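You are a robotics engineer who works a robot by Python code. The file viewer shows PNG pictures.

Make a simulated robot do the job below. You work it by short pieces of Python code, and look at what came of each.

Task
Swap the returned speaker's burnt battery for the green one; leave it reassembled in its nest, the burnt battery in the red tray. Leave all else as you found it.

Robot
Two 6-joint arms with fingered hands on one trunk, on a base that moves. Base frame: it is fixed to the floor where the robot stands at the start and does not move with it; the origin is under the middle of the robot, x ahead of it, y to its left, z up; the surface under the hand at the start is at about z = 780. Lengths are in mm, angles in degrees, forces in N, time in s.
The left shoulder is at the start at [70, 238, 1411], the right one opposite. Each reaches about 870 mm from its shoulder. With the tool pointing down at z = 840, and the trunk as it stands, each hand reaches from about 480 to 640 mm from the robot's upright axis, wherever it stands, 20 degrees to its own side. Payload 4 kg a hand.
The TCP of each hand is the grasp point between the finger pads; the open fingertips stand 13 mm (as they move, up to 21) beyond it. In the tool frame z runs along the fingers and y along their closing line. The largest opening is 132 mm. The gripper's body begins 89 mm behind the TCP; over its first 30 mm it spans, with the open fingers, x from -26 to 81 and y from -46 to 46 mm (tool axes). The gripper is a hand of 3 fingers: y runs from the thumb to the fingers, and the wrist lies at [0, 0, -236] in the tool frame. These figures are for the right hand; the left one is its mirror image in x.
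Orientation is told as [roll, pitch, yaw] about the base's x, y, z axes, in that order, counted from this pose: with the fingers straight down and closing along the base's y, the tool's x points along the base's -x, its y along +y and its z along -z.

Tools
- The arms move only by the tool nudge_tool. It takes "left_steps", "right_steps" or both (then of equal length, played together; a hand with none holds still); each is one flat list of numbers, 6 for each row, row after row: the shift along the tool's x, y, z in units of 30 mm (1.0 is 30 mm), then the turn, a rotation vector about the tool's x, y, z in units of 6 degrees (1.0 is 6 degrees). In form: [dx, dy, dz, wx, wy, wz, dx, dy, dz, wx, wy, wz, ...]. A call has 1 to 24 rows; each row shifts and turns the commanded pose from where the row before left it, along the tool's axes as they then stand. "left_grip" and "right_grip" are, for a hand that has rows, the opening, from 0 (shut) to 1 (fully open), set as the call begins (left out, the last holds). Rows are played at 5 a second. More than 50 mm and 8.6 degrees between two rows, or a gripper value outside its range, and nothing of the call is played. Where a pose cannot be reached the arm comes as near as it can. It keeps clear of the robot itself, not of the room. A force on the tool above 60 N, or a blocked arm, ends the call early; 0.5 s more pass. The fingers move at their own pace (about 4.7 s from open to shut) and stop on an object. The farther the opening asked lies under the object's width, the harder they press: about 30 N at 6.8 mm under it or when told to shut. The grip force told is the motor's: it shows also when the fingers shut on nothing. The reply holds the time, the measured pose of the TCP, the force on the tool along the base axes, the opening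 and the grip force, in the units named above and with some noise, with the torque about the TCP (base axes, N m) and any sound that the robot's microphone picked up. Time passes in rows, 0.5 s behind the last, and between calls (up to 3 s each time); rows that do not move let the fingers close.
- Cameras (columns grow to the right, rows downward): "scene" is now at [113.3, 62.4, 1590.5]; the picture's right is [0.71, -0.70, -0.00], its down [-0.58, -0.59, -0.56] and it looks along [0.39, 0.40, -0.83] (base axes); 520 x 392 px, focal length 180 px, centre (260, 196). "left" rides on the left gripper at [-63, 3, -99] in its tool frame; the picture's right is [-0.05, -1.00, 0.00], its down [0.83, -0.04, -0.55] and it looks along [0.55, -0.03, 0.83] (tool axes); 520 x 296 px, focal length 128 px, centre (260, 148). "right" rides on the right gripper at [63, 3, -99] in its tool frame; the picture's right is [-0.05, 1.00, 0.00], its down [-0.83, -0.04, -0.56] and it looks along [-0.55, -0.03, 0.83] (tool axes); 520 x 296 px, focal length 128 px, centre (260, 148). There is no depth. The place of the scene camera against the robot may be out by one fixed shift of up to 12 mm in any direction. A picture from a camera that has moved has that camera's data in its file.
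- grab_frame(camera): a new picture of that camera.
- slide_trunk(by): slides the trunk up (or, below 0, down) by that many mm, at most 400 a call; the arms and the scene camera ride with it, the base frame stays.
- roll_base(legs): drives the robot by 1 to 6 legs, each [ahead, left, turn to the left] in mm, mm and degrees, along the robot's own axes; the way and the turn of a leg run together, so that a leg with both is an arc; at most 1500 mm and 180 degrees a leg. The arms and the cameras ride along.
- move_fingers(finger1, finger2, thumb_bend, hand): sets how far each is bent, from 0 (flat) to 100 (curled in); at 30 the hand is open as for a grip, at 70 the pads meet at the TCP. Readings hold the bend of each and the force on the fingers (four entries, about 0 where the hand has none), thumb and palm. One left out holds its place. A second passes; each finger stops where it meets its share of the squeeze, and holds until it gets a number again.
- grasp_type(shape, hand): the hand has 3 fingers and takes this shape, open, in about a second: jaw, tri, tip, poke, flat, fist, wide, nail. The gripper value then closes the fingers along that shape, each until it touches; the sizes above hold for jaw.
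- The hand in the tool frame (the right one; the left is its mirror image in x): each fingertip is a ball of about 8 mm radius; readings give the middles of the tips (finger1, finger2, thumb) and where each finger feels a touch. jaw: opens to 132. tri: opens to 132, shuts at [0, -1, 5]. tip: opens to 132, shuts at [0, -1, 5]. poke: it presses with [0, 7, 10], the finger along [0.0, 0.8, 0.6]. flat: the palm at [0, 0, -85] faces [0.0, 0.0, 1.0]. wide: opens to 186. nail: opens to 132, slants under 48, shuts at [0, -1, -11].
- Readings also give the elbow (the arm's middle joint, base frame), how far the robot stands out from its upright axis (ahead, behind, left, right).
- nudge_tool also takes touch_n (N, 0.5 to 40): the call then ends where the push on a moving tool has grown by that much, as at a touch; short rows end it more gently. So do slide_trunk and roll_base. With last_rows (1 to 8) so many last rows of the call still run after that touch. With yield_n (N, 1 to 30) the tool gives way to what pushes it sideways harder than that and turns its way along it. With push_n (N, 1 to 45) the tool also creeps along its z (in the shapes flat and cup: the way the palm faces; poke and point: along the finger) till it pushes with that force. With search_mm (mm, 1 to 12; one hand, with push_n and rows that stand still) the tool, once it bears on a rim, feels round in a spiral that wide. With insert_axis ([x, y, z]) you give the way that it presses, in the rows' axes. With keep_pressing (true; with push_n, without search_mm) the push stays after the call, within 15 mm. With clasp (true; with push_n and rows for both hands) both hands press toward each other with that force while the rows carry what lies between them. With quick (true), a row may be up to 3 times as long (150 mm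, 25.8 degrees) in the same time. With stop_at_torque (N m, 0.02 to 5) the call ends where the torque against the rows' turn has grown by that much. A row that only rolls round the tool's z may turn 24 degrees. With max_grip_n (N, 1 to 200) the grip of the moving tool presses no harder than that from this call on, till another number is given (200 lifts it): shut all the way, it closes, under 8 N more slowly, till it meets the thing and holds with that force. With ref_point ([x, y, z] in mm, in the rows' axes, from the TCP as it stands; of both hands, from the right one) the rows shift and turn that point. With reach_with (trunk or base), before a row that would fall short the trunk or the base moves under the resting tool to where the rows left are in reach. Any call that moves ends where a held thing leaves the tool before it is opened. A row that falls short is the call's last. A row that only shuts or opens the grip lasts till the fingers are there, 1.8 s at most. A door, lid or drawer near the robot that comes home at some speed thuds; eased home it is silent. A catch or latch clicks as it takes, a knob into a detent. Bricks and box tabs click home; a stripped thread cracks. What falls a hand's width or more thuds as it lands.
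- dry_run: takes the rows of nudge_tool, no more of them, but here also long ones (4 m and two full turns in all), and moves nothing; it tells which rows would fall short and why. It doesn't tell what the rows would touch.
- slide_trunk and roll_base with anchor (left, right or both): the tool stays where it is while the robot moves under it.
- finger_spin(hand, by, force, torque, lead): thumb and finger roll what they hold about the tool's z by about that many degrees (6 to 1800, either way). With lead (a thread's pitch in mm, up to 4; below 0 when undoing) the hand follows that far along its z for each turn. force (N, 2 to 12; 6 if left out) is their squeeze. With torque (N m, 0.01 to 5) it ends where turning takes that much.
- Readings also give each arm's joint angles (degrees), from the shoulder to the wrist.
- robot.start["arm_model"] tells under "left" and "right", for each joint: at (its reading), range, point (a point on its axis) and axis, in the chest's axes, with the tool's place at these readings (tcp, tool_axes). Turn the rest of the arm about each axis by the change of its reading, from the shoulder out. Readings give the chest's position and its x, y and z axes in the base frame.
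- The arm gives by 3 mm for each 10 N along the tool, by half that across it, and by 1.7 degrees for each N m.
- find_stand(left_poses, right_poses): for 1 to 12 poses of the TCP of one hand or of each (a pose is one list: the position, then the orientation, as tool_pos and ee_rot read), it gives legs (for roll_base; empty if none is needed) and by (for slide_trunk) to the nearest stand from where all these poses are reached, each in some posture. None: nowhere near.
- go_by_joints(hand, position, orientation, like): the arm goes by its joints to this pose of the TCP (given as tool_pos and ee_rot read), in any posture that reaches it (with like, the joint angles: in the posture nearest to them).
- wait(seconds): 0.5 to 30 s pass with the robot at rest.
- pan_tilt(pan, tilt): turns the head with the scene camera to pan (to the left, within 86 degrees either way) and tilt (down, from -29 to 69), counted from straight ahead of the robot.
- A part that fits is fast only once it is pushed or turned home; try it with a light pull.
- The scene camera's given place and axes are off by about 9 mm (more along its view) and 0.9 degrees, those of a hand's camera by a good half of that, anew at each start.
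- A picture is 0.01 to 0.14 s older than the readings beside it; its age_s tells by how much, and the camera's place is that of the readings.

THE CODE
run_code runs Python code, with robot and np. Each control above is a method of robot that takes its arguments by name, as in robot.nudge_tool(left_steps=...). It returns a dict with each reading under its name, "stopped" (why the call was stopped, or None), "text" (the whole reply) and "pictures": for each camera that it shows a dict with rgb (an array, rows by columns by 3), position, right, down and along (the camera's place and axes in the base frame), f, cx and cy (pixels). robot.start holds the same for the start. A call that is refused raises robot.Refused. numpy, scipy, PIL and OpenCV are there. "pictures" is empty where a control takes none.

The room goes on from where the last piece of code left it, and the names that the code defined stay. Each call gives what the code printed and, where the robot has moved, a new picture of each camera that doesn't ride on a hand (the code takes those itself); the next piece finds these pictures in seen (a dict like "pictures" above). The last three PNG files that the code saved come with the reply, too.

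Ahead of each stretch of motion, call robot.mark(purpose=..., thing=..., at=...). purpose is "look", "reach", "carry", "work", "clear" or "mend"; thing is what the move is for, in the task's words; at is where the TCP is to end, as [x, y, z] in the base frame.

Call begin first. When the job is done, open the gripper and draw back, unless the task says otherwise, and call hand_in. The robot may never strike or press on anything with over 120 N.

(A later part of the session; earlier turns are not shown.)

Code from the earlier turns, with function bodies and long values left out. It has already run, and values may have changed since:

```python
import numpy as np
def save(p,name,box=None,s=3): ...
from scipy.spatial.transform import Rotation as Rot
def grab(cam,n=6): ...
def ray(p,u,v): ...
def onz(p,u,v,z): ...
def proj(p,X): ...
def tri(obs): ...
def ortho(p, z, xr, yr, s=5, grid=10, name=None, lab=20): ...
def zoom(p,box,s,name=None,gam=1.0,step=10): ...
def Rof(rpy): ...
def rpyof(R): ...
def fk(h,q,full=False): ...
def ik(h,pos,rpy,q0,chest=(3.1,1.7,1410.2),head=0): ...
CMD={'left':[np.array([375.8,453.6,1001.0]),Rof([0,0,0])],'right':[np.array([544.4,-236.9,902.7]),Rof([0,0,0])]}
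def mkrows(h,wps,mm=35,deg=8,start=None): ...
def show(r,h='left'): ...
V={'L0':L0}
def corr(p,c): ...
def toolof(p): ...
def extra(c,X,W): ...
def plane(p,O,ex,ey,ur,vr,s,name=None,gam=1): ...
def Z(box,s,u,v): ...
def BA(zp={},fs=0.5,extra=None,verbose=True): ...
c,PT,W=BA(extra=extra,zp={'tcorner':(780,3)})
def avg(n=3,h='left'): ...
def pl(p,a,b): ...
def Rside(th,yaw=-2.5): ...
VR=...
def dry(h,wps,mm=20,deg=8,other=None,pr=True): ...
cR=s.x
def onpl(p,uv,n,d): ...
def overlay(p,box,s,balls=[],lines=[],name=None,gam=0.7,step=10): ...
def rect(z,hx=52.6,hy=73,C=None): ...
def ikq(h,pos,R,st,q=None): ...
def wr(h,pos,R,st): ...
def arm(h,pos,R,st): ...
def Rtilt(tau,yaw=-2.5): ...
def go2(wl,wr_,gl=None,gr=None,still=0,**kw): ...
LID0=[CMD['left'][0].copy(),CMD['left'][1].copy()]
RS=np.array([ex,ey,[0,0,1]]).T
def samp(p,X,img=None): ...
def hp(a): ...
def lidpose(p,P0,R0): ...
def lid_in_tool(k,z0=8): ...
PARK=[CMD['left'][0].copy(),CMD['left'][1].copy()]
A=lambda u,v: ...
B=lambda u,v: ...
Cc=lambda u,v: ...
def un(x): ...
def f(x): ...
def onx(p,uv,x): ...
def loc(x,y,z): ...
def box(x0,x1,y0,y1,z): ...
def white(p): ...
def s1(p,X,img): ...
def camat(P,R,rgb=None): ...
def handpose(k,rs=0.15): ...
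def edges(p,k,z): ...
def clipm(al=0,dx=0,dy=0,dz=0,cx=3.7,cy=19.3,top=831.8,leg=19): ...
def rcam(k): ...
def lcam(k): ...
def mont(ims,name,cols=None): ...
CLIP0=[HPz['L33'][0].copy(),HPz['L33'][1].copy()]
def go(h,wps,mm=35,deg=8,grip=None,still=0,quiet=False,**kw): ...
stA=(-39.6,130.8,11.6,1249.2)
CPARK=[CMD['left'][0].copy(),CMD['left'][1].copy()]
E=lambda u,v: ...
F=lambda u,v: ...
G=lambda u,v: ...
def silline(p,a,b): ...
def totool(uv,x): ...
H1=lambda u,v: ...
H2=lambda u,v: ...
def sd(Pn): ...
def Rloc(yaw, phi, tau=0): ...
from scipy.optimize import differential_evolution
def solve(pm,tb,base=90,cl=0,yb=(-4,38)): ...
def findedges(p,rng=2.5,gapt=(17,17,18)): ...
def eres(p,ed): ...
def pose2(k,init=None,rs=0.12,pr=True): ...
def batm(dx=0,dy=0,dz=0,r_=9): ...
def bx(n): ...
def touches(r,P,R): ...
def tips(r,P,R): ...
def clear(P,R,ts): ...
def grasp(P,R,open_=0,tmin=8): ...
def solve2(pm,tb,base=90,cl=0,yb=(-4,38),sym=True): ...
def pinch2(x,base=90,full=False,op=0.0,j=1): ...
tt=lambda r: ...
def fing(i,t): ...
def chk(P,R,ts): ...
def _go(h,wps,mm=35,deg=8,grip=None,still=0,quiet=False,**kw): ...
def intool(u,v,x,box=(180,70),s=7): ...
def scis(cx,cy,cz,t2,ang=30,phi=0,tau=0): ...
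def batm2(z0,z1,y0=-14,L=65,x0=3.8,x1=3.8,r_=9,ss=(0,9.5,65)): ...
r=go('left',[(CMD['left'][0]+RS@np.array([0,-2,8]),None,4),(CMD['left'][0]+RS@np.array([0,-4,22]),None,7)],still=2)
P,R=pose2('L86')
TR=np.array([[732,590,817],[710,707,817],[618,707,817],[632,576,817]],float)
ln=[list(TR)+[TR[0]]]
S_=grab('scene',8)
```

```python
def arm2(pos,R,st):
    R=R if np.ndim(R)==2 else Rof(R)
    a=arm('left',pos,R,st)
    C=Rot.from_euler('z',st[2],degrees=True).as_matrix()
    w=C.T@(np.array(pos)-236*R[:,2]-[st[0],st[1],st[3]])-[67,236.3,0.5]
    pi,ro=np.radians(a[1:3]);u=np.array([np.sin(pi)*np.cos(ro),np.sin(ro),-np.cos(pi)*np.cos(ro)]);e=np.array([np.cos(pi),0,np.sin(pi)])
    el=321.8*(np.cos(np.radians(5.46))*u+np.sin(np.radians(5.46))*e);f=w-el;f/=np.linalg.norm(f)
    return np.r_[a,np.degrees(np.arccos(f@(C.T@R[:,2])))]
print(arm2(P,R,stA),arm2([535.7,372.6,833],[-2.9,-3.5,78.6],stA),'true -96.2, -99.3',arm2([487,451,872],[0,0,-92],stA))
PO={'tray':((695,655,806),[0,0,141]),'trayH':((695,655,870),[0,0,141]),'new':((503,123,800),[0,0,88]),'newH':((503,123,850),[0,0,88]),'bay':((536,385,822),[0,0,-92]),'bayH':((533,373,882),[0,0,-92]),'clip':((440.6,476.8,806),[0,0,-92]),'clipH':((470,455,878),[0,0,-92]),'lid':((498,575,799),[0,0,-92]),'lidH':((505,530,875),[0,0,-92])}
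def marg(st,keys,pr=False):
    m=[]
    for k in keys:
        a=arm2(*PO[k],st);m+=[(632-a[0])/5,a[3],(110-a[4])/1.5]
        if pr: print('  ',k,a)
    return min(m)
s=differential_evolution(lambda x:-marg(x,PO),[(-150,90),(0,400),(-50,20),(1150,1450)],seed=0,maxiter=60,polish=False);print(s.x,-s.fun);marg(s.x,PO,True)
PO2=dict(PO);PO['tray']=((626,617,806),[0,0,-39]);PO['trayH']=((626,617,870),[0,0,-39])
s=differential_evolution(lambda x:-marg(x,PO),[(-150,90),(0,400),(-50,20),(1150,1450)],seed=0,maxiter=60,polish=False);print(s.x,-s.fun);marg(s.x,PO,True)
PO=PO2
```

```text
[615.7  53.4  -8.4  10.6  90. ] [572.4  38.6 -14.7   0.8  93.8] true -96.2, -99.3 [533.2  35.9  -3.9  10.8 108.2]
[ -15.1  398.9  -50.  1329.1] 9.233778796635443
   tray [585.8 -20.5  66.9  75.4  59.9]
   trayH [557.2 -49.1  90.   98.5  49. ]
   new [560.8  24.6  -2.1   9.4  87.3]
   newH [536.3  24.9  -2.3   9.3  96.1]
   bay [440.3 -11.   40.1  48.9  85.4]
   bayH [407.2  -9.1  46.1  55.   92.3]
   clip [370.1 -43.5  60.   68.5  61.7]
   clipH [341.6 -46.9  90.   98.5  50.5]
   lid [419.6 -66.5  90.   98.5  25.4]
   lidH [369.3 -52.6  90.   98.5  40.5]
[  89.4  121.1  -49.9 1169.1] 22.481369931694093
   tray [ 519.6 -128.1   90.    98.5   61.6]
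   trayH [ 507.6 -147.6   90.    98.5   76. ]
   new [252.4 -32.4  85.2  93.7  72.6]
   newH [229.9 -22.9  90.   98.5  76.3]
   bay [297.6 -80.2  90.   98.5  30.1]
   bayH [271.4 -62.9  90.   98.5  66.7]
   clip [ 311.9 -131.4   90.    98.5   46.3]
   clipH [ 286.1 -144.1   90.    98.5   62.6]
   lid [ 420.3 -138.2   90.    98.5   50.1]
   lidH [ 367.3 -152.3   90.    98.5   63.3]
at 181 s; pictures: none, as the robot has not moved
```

```python
def marg(st,keys,pr=False):
    m=[]
    for k in keys:
        a=arm2(*PO[k],st);m+=[(634-a[0])/5,a[3],(108-a[4])/1.5,(42-a[2])/2]
        if pr: print('  ',k,a)
    return min(m)
B_=[(-150,95),(-100,400),(-50,30),(1150,1450)]
s=differential_evolution(lambda x:-marg(x,PO),B_,seed=0,maxiter=60,polish=False);print('one',s.x,-s.fun)
PO=dict(PO2);PO['tray']=((626,617,806),[0,0,-39]);PO['trayH']=((626,617,870),[0,0,-39])
s=differential_evolution(lambda x:-marg(x,PO),B_,seed=0,maxiter=60,polish=False);print('one, turned',s.x,-s.fun);marg(s.x,PO,True)
PO=dict(PO2)
rest=[k for k in PO if 'tray' not in k]
s=differential_evolution(lambda x:-marg(x,rest),B_,seed=0,maxiter=60,polish=False);print('C',s.x,-s.fun);marg(s.x,rest,True)
for z in (1249,1290):
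    dist=lambda a,b:np.hypot(a[0]-b[0],a[1]-b[1])+4*abs(a[2]-b[2])
    f=lambda x:dist(stA,x[:3])+dist(x[:3],x[3:])+200*max(0,3-marg([*x[:3],z],['tray','trayH']))+200*max(0,3-marg([*x[3:],z],rest))
    s=differential_evolution(f,B_[:3]*2,seed=0,maxiter=100,popsize=10,polish=False);print(z,s.x,s.fun);marg([*s.x[:3],z],['tray','trayH'],True);marg([*s.x[3:],z],rest,True)
```

```text
one [ -51.9  389.3  -31.2 1311. ] -0.4276067726989403
one, turned [ -92.4  302.3  -23.6 1296.6] 0.7243654887756292
   tray [630.1  43.5  33.9  50.7  74.7]
   trayH [607.   38.9  37.6  53.2  87.7]
   new [630.4  49.4 -15.4   2.7  74.8]
   newH [611.4  46.  -16.6   0.7  86.4]
   bay [540.2  25.2  12.3  24.   95.6]
   bayH [516.3  27.6  11.7  24.2 105.5]
   clip [455.4   1.1  27.6  37.2  95.1]
   clipH [447.3  10.9  27.   36.6 106.8]
   lid [514.1   4.9  40.5  50.1  86. ]
   lidH [480.5  10.8  39.6  49.2  99.2]
C [-123.4  124.6  -11.  1287.2] 3.805787823764277
   new [614.8  43.8 -12.    4.9  81.5]
   newH [596.1  42.9 -12.9   3.8  91.2]
   bay [596.2  39.4  15.7  31.4  88.1]
   bayH [572.2  39.6  15.8  31.6  98.8]
   clip [532.4  16.4  31.4  41.2  91.4]
   clipH [524.9  25.   29.9  41.6 101.8]
   lid [614.8  36.   34.4  49.2  79.7]
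   lidH [577.8  34.   34.4  48.6  94.6]
1249 [  44.5  215.9  -10.9 -149.3  113.6  -12.8] 572.4932500171226
   tray [618.8  43.8  33.1  50.   83.7]
   trayH [600.3  43.4  35.9  52.7  94.4]
   new [611.5  47.   -8.4   9.2  86.4]
   newH [595.9  47.2  -8.9   8.8  95.2]
   bay [601.7  44.3  19.3  36.3  90.6]
   bayH [581.4  45.1  19.4  36.6 100.9]
   clip [536.6  20.1  36.   46.2  94.6]
   clipH [534.7  30.   33.9  46.9 104.5]
   lid [622.1  42.3  37.2  53.8  81.6]
   lidH [589.5  40.2  37.2  53.1  96.6]
1290 [  52.4  230.8  -12.1 -120.8  165.7  -13.9] 422.9441890963929
   tray [618.9  39.3  32.5  48.2  79.3]
   trayH [596.1  37.2  35.9  51.1  90.7]
   new [618.5  44.8 -12.7   4.4  80.1]
   newH [599.6  43.4 -13.7   3.1  90.1]
   bay [583.5  35.7  15.3  30.   90.1]
   bayH [559.4  36.5  15.2  30.2 100.5]
   clip [514.5  12.4  31.3  40.9  92.2]
   clipH [507.   21.3  29.9  40.4 102.9]
   lid [592.3  27.1  36.   48.3  83. ]
   lidH [556.   27.9  35.8  48.3  96.5]
at 181 s; pictures: none, as the robot has not moved
```

```python
CMD['right']=[np.array(r['right_tool_pos'])-[0,0,2.5],CMD['right'][1]];print(CMD['right'][0],rpyof(CMD['right'][1]),CMD['left'][0],rpyof(CMD['left'][1]))
stB=(55,205,-5,1249);stC=(-140,110,-12,1249)
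print(marg(stB,['tray','trayH'],True),marg(stC,rest,True))
W_=np.array([578,500,878.]);print(arm2(W_,CMD['left'][1],stA),arm2(W_,CMD['left'][1],stB))
wr=[((527,268,848),None,20),((500,170,895),None,35),((455,85,925),None,35)]
dry('right',wr);dry('left',[(CMD['left'][0]+[0,0,34],None,12),(W_,None,15)])
def ride(p,a,b):
    return np.r_[np.array(b[:2])+Rot.from_euler('z',b[2]-a[2],degrees=True).as_matrix()[:2,:2]@(np.array(p[:2])-a[:2]),p[2]]
print(ride(wr[-1][0],stA,stB),ride(wr[-1][0],stA,stC))
```

```text
[527.8 329.4 823.3] [ -0.   74.  -92.5] [573.3 412.1 850.7] [  0.    0.  141.5]
   tray [630.1  52.2  26.1  44.9  79.9]
   trayH [612.1  50.3  28.1  46.5  92.4]
   new [605.3  44.9  -9.4   7.8  88. ]
   newH [589.6  45.4  -9.9   7.3  96.6]
   bay [595.9  42.7  18.9  35.6  91.9]
   bayH [575.4  43.8  19.   35.9 102. ]
   clip [531.5  19.1  36.   46.   95. ]
   clipH [529.2  29.   33.8  46.6 105.1]
   lid [617.5  40.2  37.3  53.3  82.8]
   lidH [584.4  38.9  37.2  52.8  97.4]
0.7710234966995131 1.9511842763053455
[627.1  61.1   0.1  20.5  88.6] [460.9  21.8  19.9  30.5 114.8]
11 every row is in reach
9 every row is in reach
[515.9  19.8 925. ] [ 294.9 -130.   925. ]
at 181 s; pictures: scene
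```

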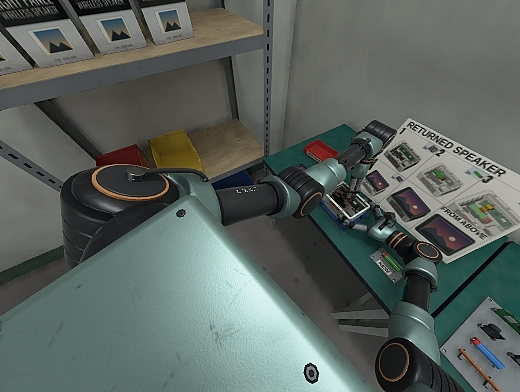

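```python
stB=(70,262,3,1249);W_=np.array([548,582,862.]);print(marg(stB,['tray','trayH'],True),arm2(W_,CMD['left'][1],stA),ride(W_,stA,stB))
robot.mark(purpose='carry',thing='burnt battery',at=[695,655,808])
r=go2([(CMD['left'][0]+[0,-2,34],None,7)],[(CMD['right'][0]+[0,0,0.5],None,0.2)],gr=1,still=1)
V['L87']=grab('left',6);VR['R60']=grab('right',8)
zoom(V['L87'],(110,40,310,200),5,'a.png',0.6,10)
zoom(VR['R60'],(150,30,370,230),5,'b.png',0.6,10)
```

```text
tray [626.1  53.1  11.9  30.9  82.1]
   trayH [607.9  52.3  12.8  31.6  94.2]
1.572675124193688 [624.4  58.1   8.5  28.3  88.2] [718.5 620.3 862. ]
t 182.5 stop None
   tool_pos=[572.2, 409.4, 884.3] ee_rot=[-0.2, 0.0, 141.2] contact_force=[0.3, -0.5, -0.5] torque=[0.0, 0.02, -0.01] finger_gap=125.4 grip_force=9.1 finger forces=[9.3, 9.5, 0.1, 0.0, 0.1, 0.1] fingertips=[[-11.4, 65.1, 3.2], [11.5, 45.2, 6.4], [0.3, -75.2, 4.5]] joint angles=[53.6, -9.3, 0.0, 48.3, -5.8, -101.9, -134.3]
   > left_touch: [[-7.0, 61.9, 3.8], [6.0, 51.6, 5.0], -]
   > left joints allow a turn about the tool's z of: [30.0, -300.0]
   > right joints allow a turn about the tool's z of: [170.0, -160.0]
t 182.5 stop None
   tool_pos=[527.4, 329.5, 826.5] ee_rot=[0.1, 74.3, -92.4] contact_force=[-0.4, 0.4, 0.4] torque=[0.03, 0.04, -0.02] finger_gap=132.0 grip_force=0.0 finger forces=[0.0, 0.0, 0.0, 0.0, 0.0, 0.0] fingertips=[[10.9, 73.8, 5.2], [-11.2, 74.1, 5.5], [0.0, -76.0, 4.4]] joint angles=[27.0, -10.2, 0.0, 51.6, 68.2, -67.3, -5.7]
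   > left_touch: [[-7.0, 61.9, 3.8], [6.0, 51.6, 5.0], -]
   > left joints allow a turn about the tool's z of: [30.0, -300.0]
   > right joints allow a turn about the tool's z of: [170.0, -160.0]
at 183 s; pictures: scene, a.png, b.png
```

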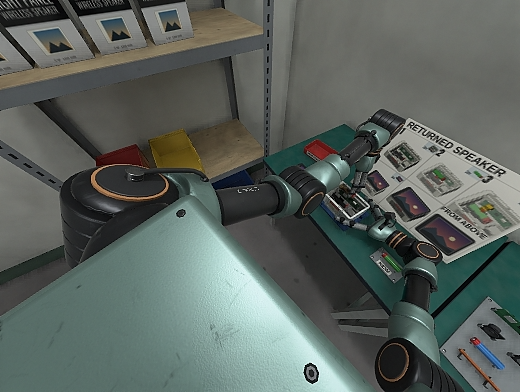

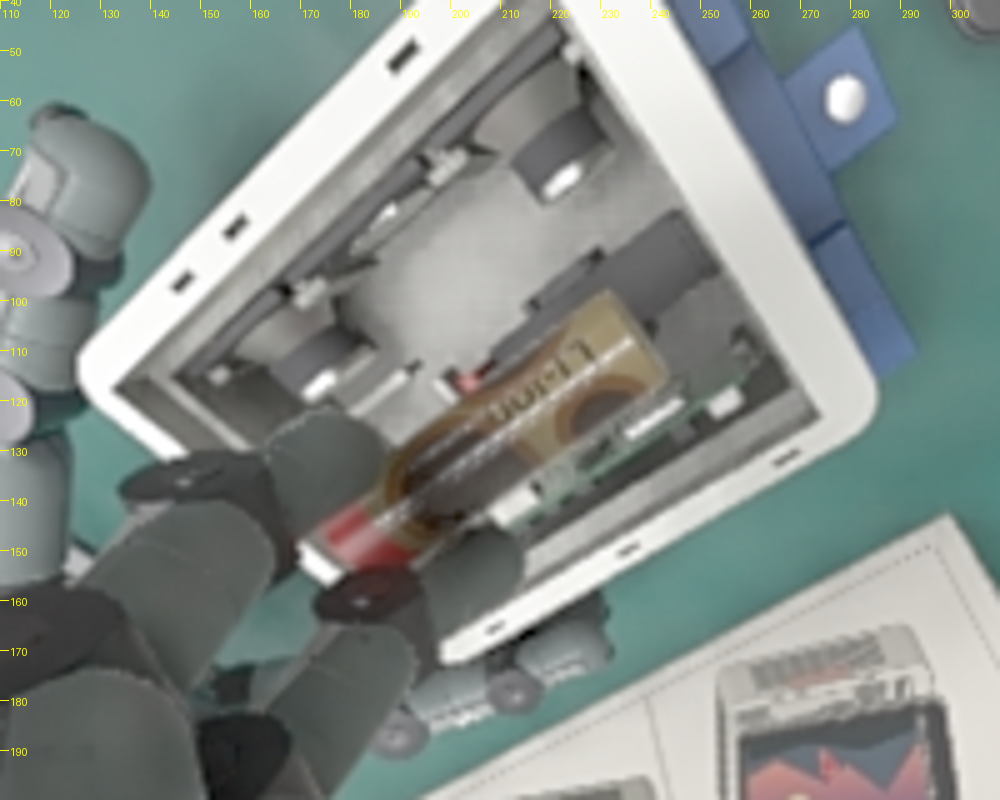

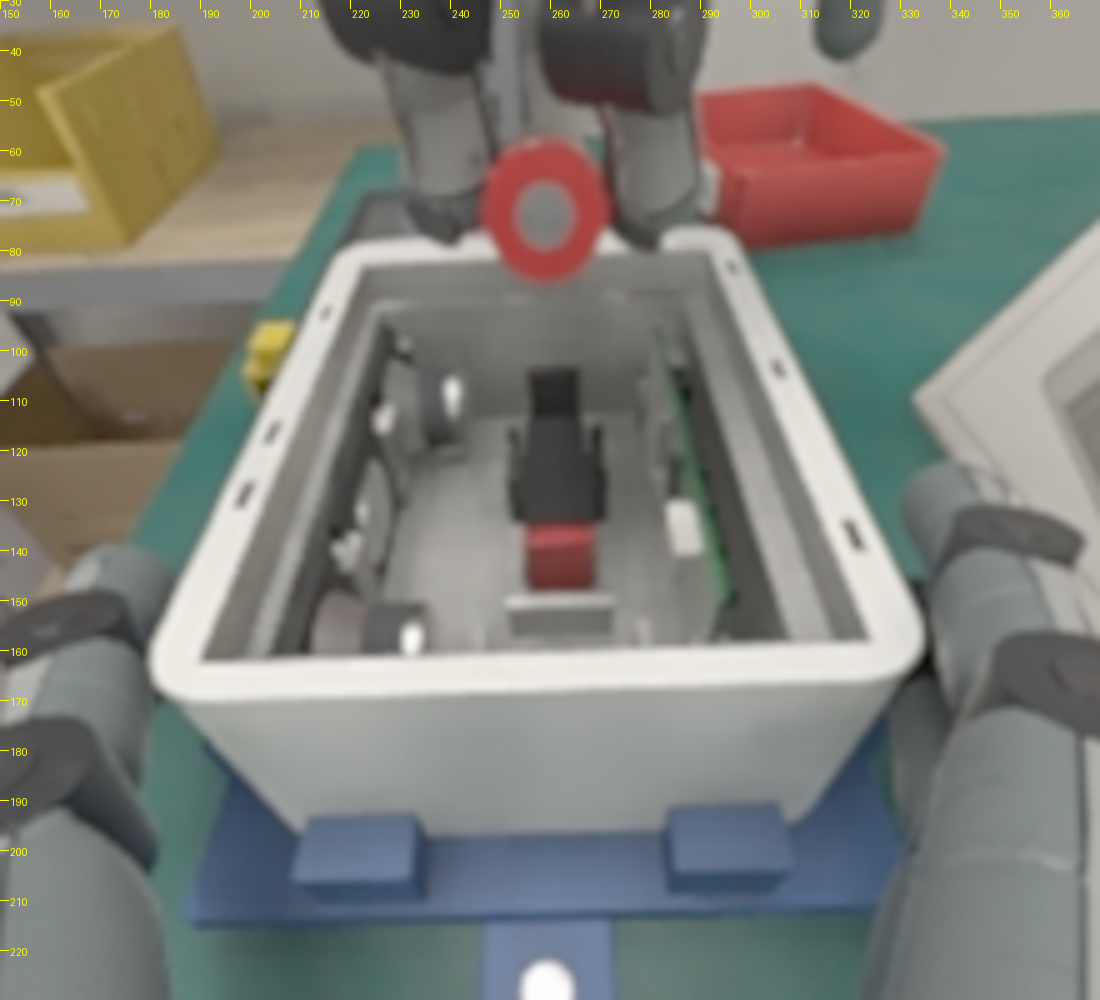

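```python
p0=CMD['left'][0].copy()
wl=[(p0+[-1,7,0],None,8),(p0+[-3,22,0],None,16),((556,522,882),None,23),(W_+[1,-7,2],None,19),(W_,None,8)]
wr=[(CMD['right'][0]+[0,-10,3],None,11),((526,268,848),None,28),((500,170,895),None,40),((455,85,925),None,35)]
dry('left',wl);dry('right',wr)
r=go2(wl,wr)
V['L88']=grab('left',6);VR['R61']=grab('right',8)
zoom(V['L88'],(60,0,460,296),3,'a.png',0.7,20)
zoom(VR['R61'],(60,0,460,296),3,'b.png',0.7,20)
print(r['robot x, y, heading'],r['chest position'],r['stands out'])
```

```text
10 every row is in reach
9 every row is in reach
t 185.0 stop None
   tool_pos=[548.3, 583.0, 861.2] ee_rot=[-0.1, 0.0, 141.2] contact_force=[-0.7, 0.3, -0.5] torque=[0.0, -0.03, -0.01] finger_gap=125.4 grip_force=9.0 finger forces=[9.2, 9.4, 0.0, 0.0, 0.0, 0.0] fingertips=[[-11.4, 65.1, 3.2], [11.5, 45.2, 6.4], [0.3, -75.2, 4.5]] joint angles=[56.9, 8.4, 0.0, 37.9, 4.5, -94.8, -147.1]
   > left_touch: [[-6.3, 62.2, 3.8], [6.5, 51.6, 5.4], -]
   > left joints allow a turn about the tool's z of: [20.0, -320.0]
   > right joints allow a turn about the tool's z of: [150.0, -180.0]
t 185.0 stop None
   tool_pos=[455.9, 84.5, 926.5] ee_rot=[0.1, 74.2, -92.5] contact_force=[0.8, -0.3, -0.6] torque=[-0.03, -0.01, 0.0] finger_gap=132.0 grip_force=0.1 finger forces=[0.0, 0.1, 0.0, 0.0, 0.1, 0.0] fingertips=[[10.9, 73.8, 5.2], [-11.2, 74.1, 5.5], [0.0, -76.0, 4.4]] joint angles=[1.0, 26.2, 0.0, 100.5, 97.2, -75.0, 15.4]
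   > left_touch: [[-6.3, 62.2, 3.8], [6.5, 51.6, 5.4], -]
   > left joints allow a turn about the tool's z of: [20.0, -320.0]
   > right joints allow a turn about the tool's z of: [150.0, -180.0]
[-43.9, 129.4, 11.6] [-39.7, 131.1, 1250.3] [743.0, 262.0, 395.0, 444.0]
at 185 s; pictures: scene, a.png, b.png
```

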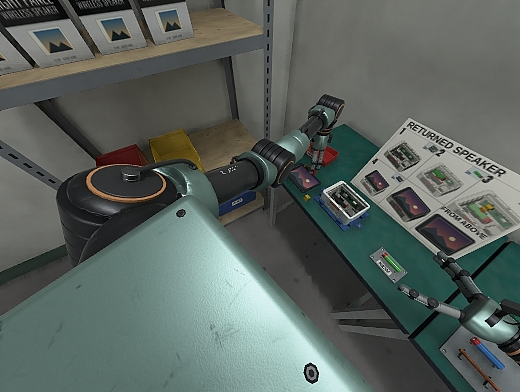

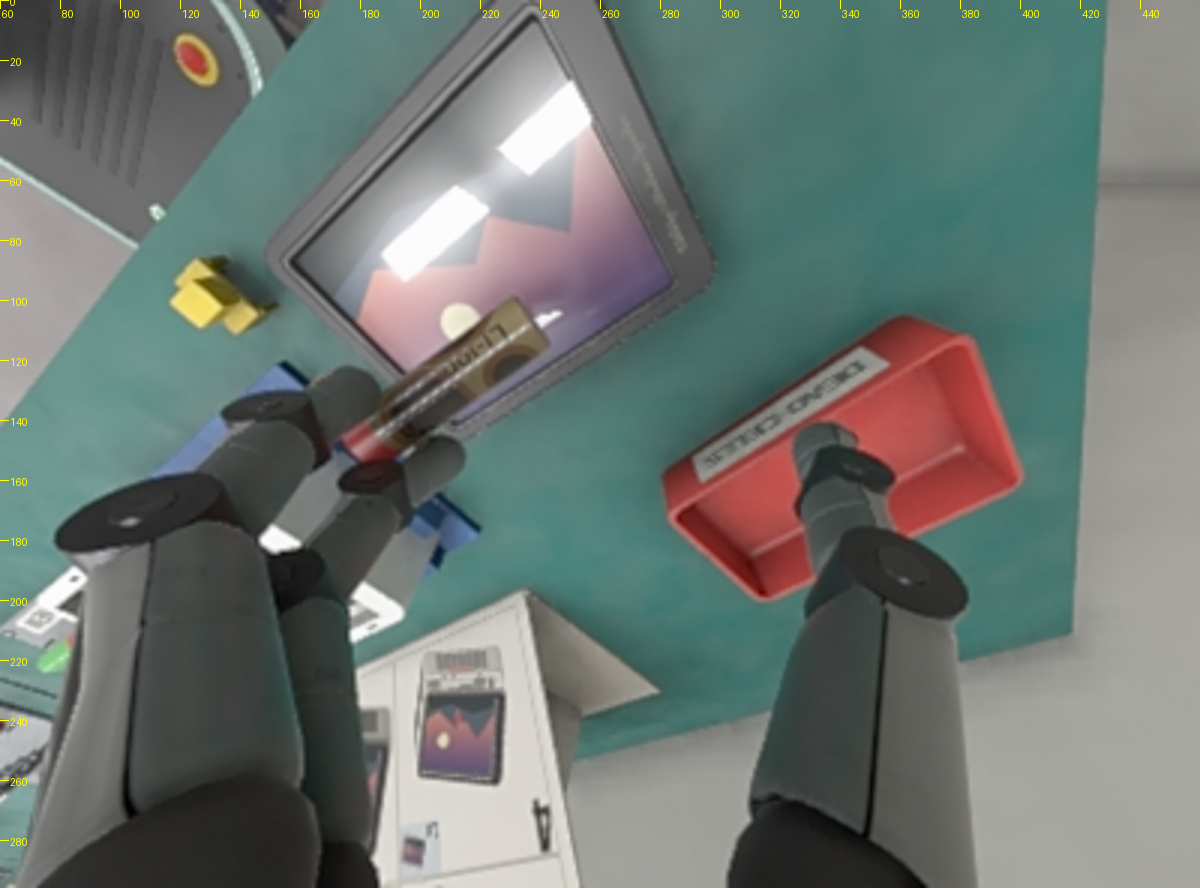

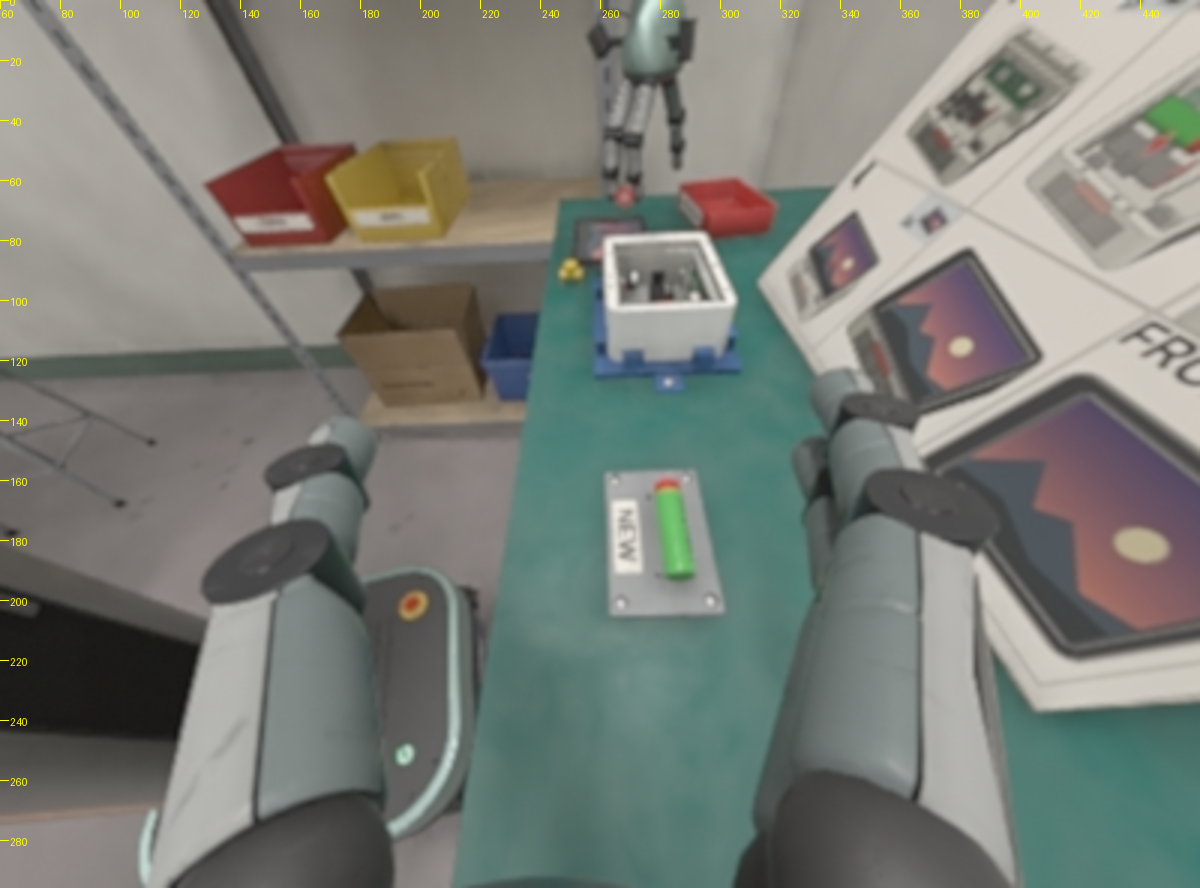

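```python
pl=corr(V['L88'],c);pr_=corr(VR['R61'],cR)
def ray(p,u,v):
    d=np.array(p['along'])+(u-p['cx'])/p['f']*np.array(p['right'])+(v-p['cy'])/p['f']*np.array(p['down']);return np.array(p['position']),d/np.linalg.norm(d)
def atz(p,u,v,z):
    o,d=ray(p,u,v);return o+d*(z-o[2])/d[2]
def tri2(*rs):
    A=sum(np.eye(3)-np.outer(d,d) for o,d in rs);b=sum((np.eye(3)-np.outer(d,d))@o for o,d in rs);X=np.linalg.solve(A,b)
    return X,[round(float(np.linalg.norm(np.cross(X-o,d))),1) for o,d in rs]
TR=np.array([atz(pl,60+u/3,v/3,818) for u,v in ((668,516),(762,604),(1026,483),(968,332))]);print(TR,TR.mean(0))
X,e=tri2(ray(pl,60+197/3,59/3),ray(pr_,60+413/3,604/3));print('estop',X,e)
Cm=Rot.from_euler('z',11.6,degrees=True).as_matrix()
for u,v in ((425,566),(455,580),(470,620),(474,700),(460,780),(400,838)):
    q=atz(pr_,60+u/3,v/3,X[2]-30);print(q,Cm.T@(q-[-43.9,129.4,0]),ride(q,stA,stB))
S_=grab('scene',8);zoom(S_,(240,180,440,392),5,'a.png',0.55,20)
```

```text
[[629.2 570.8 818. ]
 [726.2 579.9 818. ]
 [709.4 717.9 818. ]
 [613.3 706.6 818. ]] [669.5 643.8 818. ]
estop [ 72.6 276.8 255.4] [0.7, 0.7]
[ 63.6 367.1 225.4] [153.1 211.2 225.4] [207.4 480.2 225.4]
[135.8 331.2 225.4] [216.6 161.5 225.4] [273.4 433.9 225.4]
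[181.3 248.1 225.4] [244.5  70.9 225.4] [306.  344.9 225.4]
[210.5 113.6 225.4] [246.  -66.6 225.4] [314.7 207.6 225.4]
[205.1   8.3 225.4] [ 219.6 -168.7  225.4] [293.6 104.3 225.4]
[127.6 -51.7 225.4] [ 131.6 -211.9  225.4] [208.   56.5 225.4]
at 185 s; pictures: a.png
```

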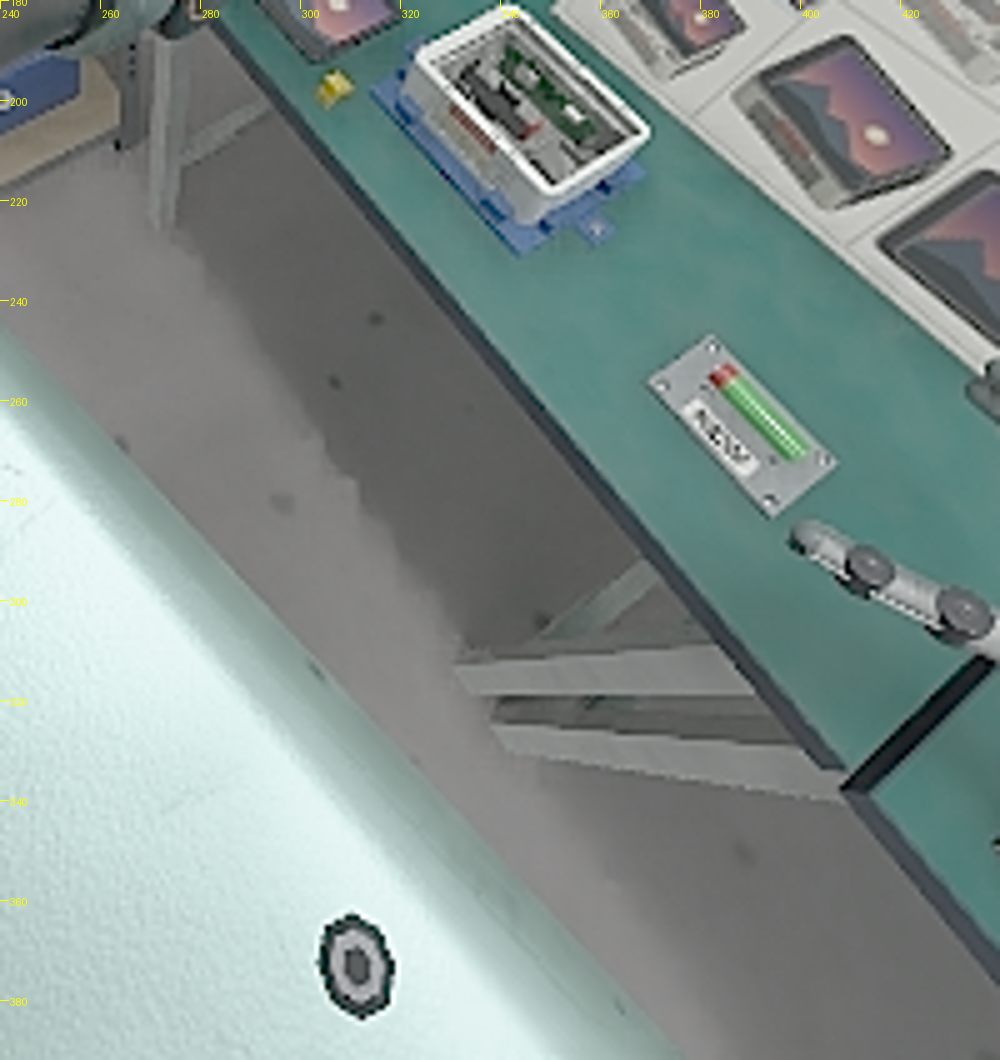

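```python
def leg(r,st):
    x,y,h=r['robot x, y, heading'];th=st[2]-h;off=Rot.from_euler('z',th,degrees=True).as_matrix()[:2,:2]@(np.array(r['chest position'][:2])-[x,y])
    d=Rot.from_euler('z',-(h+th/2),degrees=True).as_matrix()[:2,:2]@(np.array(st[:2])-off-[x,y]);return [float(d[0]),float(d[1]),float(th)]
def sync(r):
    for h in ('left','right'): CMD[h]=[np.array(r[h+'_tool_pos'],float),Rof(r[h+'_ee_rot'])]
stB=(78,280,3,1249);L_=leg(r,stB);print(L_)
robot.mark(purpose='carry',thing='burnt battery',at=[694,669,808])
r=robot.roll_base(legs=[L_]);show(r);print(r['robot x, y, heading'],r['chest position'],r['right_tool_pos']);sync(r)
V['L89']=grab('left',6);VR['R62']=grab('right',8)
overlay(corr(V['L89'],c),(60,0,460,296),3,[],[list(TR)+[TR[0]]],'a.png',0.7,20)
zoom(VR['R62'],(160,0,360,200),5,'b.png',0.7,20)
```

```text
[135.54281843520417, 133.40579575782837, -8.6]
t 187.2 stop None
   tool_pos=[724.8, 638.6, 862.8] ee_rot=[-0.2, 0.0, 132.8] contact_force=[-0.2, -0.6, 0.2] torque=[-0.02, 0.02, 0.04] finger_gap=125.4 grip_force=9.3 finger forces=[9.2, 9.4, 0.0, 0.0, 0.1, 0.1] fingertips=[[-11.4, 65.1, 3.2], [11.5, 45.2, 6.4], [0.3, -75.2, 4.5]] joint angles=[57.0, 8.3, 0.0, 37.8, 4.4, -94.8, -147.1]
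   > left_touch: [[-7.3, 61.9, 3.7], [6.6, 52.7, 5.5], -]
[75.3, 278.8, 3.3] [78.2, 279.8, 1248.9] [561.0, 159.3, 927.2]
at 187 s; pictures: scene, a.png, b.png
```

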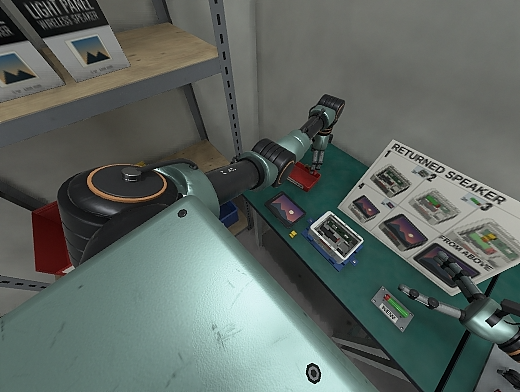

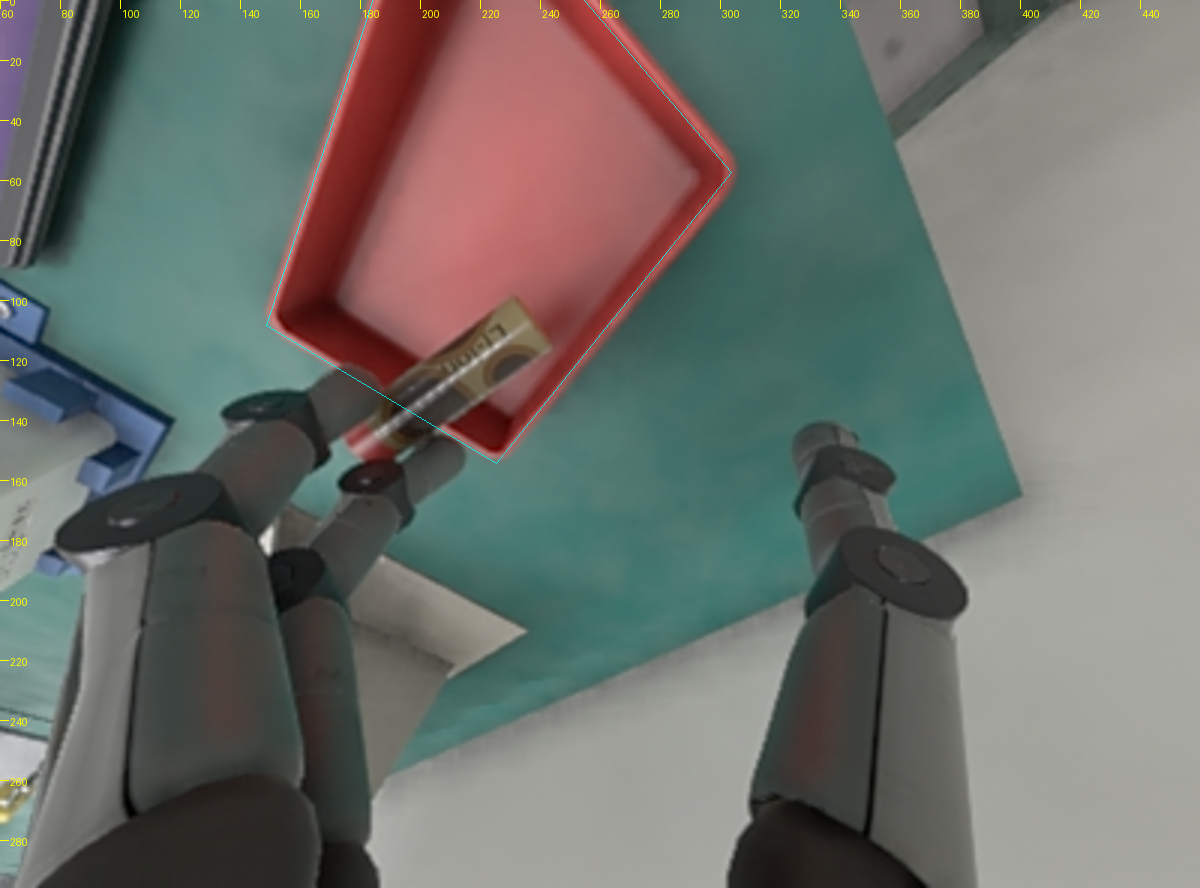

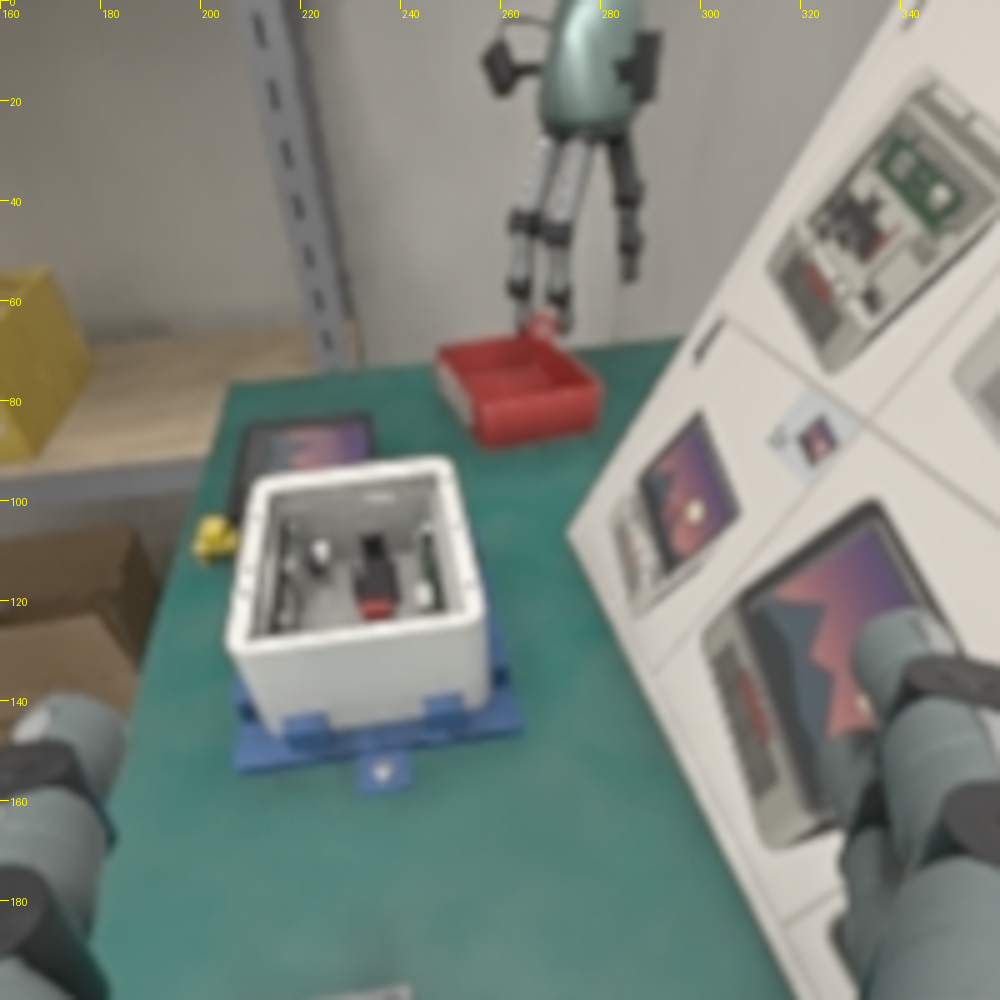

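```python
PT=np.array([708,654,799.])
robot.mark(purpose='carry',thing='burnt battery',at=[float(v) for v in PT])
r=go('left',[((716,647,850),None,18),((708,654,828),None,14),((708,654,815),None,13)],quiet=True)
r=go('left',[(PT,None,4)],touch_n=3,still=1)
V['L90']=grab('left',6)
zoom(V['L90'],(100,20,340,220),5,'a.png',0.7,20)
```

```text
t 189.9 stop stopped in row 5 (left hand): the force on the tool changed by as much as was asked; the commanded pose now lies on the row's line, as far along as the tool got
   tool_pos=[708.5, 653.8, 800.6] ee_rot=[-0.1, -0.1, 132.8] contact_force=[0.7, -0.9, 1.0] torque=[-0.02, 0.04, 0.02] finger_gap=124.8 grip_force=8.8 finger forces=[9.1, 9.1, 0.0, 0.0, 0.0, 0.0] fingertips=[[-11.4, 65.1, 3.2], [11.5, 45.2, 6.4], [0.3, -75.2, 4.5]] joint angles=[53.7, 9.7, 0.0, 32.6, 5.6, -86.5, -148.6]
   > left_touch: [[-7.2, 61.2, 4.8], [6.1, 50.9, 5.7], -]
   > left joints allow a turn about the tool's z of: [20.0, -320.0]
   > stopped in row 5 (left hand): the force on the tool changed by as much as was asked; the commanded pose now lies on the row's line, as far along as the tool got
at 190 s; pictures: scene, a.png
```

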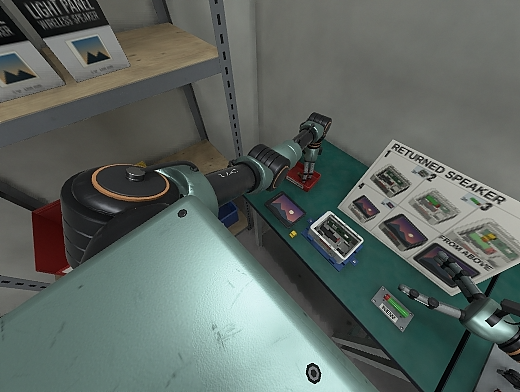

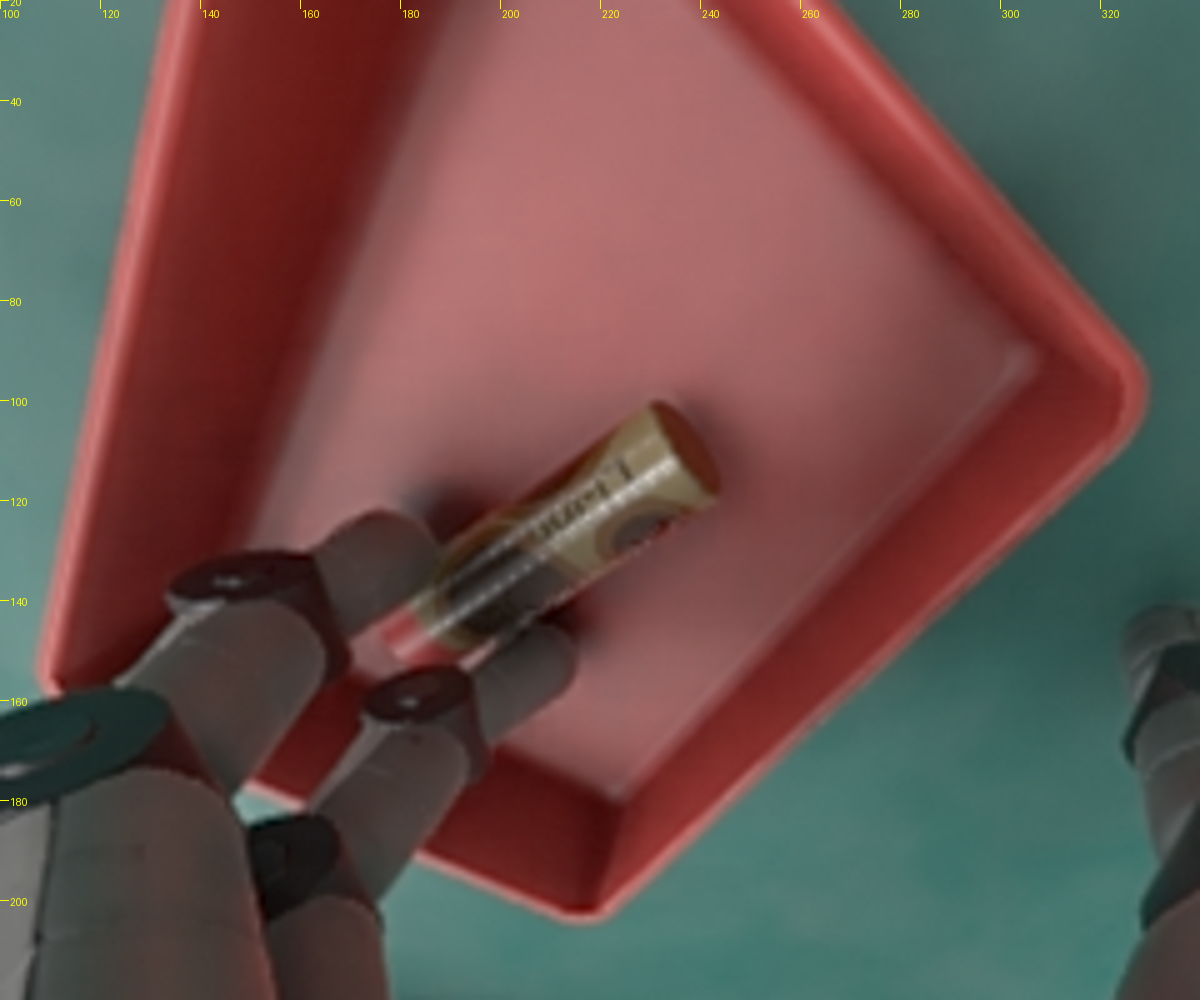

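```python
robot.mark(purpose='clear',thing='burnt battery',at=[700,640,885])
r=robot.move_fingers(finger1=30,finger2=51.5,hand='left');show(r)
r=go('left',[((708.5,654,808),None,8),((708.5,654,845),None,19)])
V['L91']=grab('left',6)
zoom(V['L91'],(100,20,340,220),5,'a.png',0.7,20)
stC=(-135,112,-11.5,1249);marg(stC,rest,True)
for yaw in (87.5,): print(ikq('left',(503,121,803),[0,0,yaw],stC,[45,-9,0,45,-5,-90,-160]))
print(ikq('left',(536,392,826),RS@Rloc(-90,6,0),stC,[45,19,0,45,5,-90,0]))
```

```text
t 190.9 stop None
   tool_pos=[708.8, 654.0, 800.1] ee_rot=[-0.2, -0.1, 132.8] contact_force=[0.1, 0.1, -0.2] torque=[-0.01, 0.01, -0.01] finger_gap=133.0 grip_force=0.8 finger forces=[0.0, 0.3, 0.0, 0.1, 0.1, 0.0] fingertips=[[-12.7, 73.1, 4.9], [12.4, 39.3, 4.9], [0.3, -75.2, 4.5]] joint angles=[53.6, 9.7, 0.0, 32.8, 5.6, -86.5, -148.6]
   > left_mean force: [-0.21, 0.0, 0.5]
   > right_mean force: [0.21, -0.09, 0.29]
t 192.2 stop None
   tool_pos=[707.1, 655.9, 845.6] ee_rot=[-0.2, 0.0, 132.8] contact_force=[0.4, -0.4, 0.6] torque=[-0.01, -0.04, 0.0] finger_gap=133.9 grip_force=0.0 finger forces=[0.0, 0.0, 0.0, 0.0, 0.0, 0.0] fingertips=[[-12.4, 73.8, 5.8], [12.4, 39.3, 4.9], [0.3, -75.2, 4.5]] joint angles=[52.0, 10.3, 0.0, 43.7, 6.3, -95.9, -148.0]
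   > left joints allow a turn about the tool's z of: [20.0, -320.0]
   new [603.6  44.2 -10.3   6.7  88.4]
   newH [587.8  44.8 -11.    6.2  96.9]
   bay [592.7  41.9  18.2  34.7  92.6]
   bayH [572.2  43.2  18.3  35.  102.6]
   clip [528.   18.7  35.3  45.3  95.5]
   clipH [525.6  28.7  33.1  45.8 105.6]
   lid [613.7  38.8  37.   52.6  83.8]
   lidH [580.6  38.1  36.7  52.1  98.1]
(array([  44.4,  -10.5,    0. ,   49.2,   -7.5,  -94.1, -164.1]), np.float64(0.0), array([ 203.7,  224.6, 1046.1]))
(array([ 35.8,  20.4,   0. ,  64.7,  16.8, -95.9,   0.3]), np.float64(0.0), array([ 196.7,  399.7, 1024.2]))
at 192 s; pictures: scene, a.png
```

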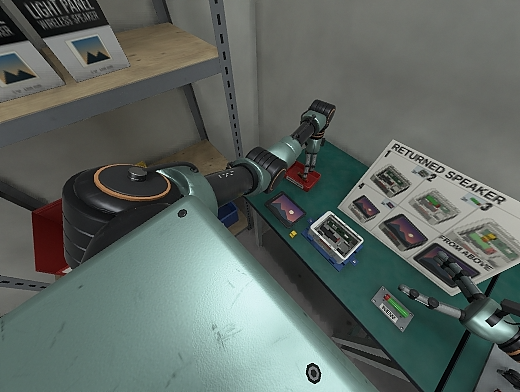

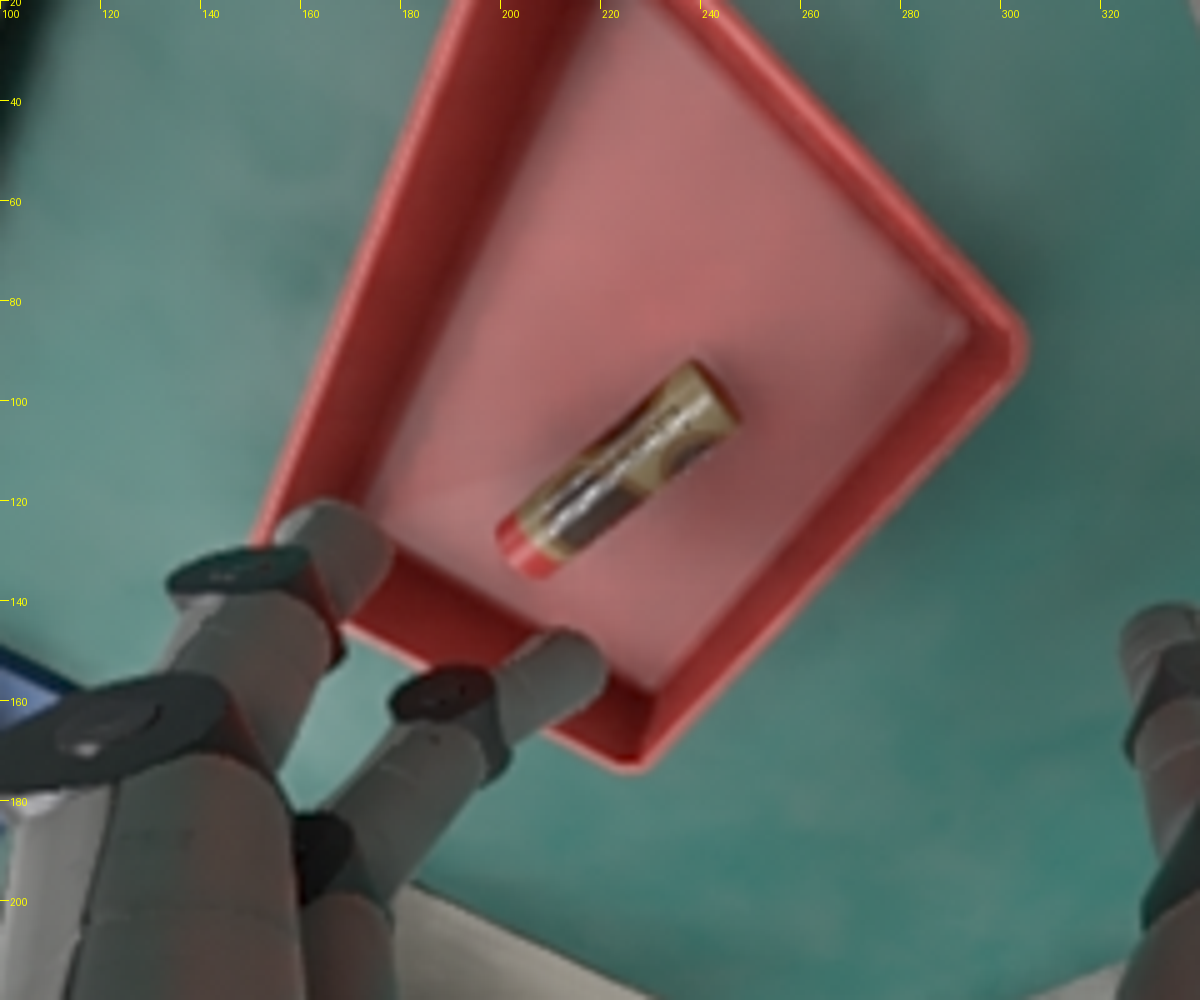

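```python
robot.mark(purpose='reach',thing='green battery',at=[503,121,803])
W_=np.array([675,490,878.]);print(ride(W_,(78.2,279.8,3.3),stC),ride([561,159,927],(78.2,279.8,3.3),stC))
r=go('left',[((698,610,868),[0,0,124],30),(W_,[0,0,102.3],35)],grip=34/132)
L_=leg(r,stC);print(L_)
r=robot.roll_base(legs=[L_]);show(r);print(r['robot x, y, heading'],r['chest position'],r['right_tool_pos']);sync(r)
V['L92']=grab('left',8)
def cyl(ctr,yaw,tilt=0,ss=(-32.5,23,32.5),r_=9):
    a=np.array([np.cos(np.radians(yaw))*np.cos(np.radians(tilt)),np.sin(np.radians(yaw))*np.cos(np.radians(tilt)),np.sin(np.radians(tilt))]);u=np.cross(a,[0,0,1]);u/=np.linalg.norm(u);v=np.cross(u,a)
    return [[np.array(ctr)+s*a+r_*(np.cos(q)*u+np.sin(q)*v) for q in np.linspace(0,2*np.pi,33)] for s in ss]
overlay(corr(V['L92'],c),(180,100,340,220),7,[],cyl((503,123,794),87.5),'a.png',0.7,10)
```

```text
[495.7 162.8 878. ] [ 300.9 -128.1  927. ]
t 194.4 stop None
   tool_pos=[676.9, 490.7, 876.7] ee_rot=[-0.1, 0.0, 102.3] contact_force=[-0.5, 0.2, -0.2] torque=[0.01, -0.02, 0.01] finger_gap=33.3 grip_force=0.1 finger forces=[0.1, 0.1, 0.0, 0.0, 0.0, 0.0] fingertips=[[-12.0, 24.8, 4.3], [12.7, 23.9, 4.6], [-0.3, -26.3, 3.8]] joint angles=[41.7, -7.5, 0.0, 68.7, -6.1, -110.3, -168.1]
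   > left joints allow a turn about the tool's z of: [0.0, -340.0]
[-200.71730539677753, -181.57699757054618, -14.8]
t 197.0 stop None
   tool_pos=[498.0, 165.2, 876.1] ee_rot=[0.1, 0.0, 87.3] contact_force=[-0.1, -0.6, -0.3] torque=[0.02, 0.02, 0.01] finger_gap=33.5 grip_force=0.1 finger forces=[0.0, 0.0, 0.0, 0.0, 0.0, 0.0] fingertips=[[-12.0, 24.8, 4.3], [12.7, 23.9, 4.6], [-0.3, -26.3, 3.8]] joint angles=[41.8, -7.4, 0.0, 68.5, -5.8, -110.4, -168.0]
[-135.5, 115.4, -11.5] [-134.4, 112.9, 1249.5] [302.3, -126.7, 926.0]
at 197 s; pictures: scene, a.png
```

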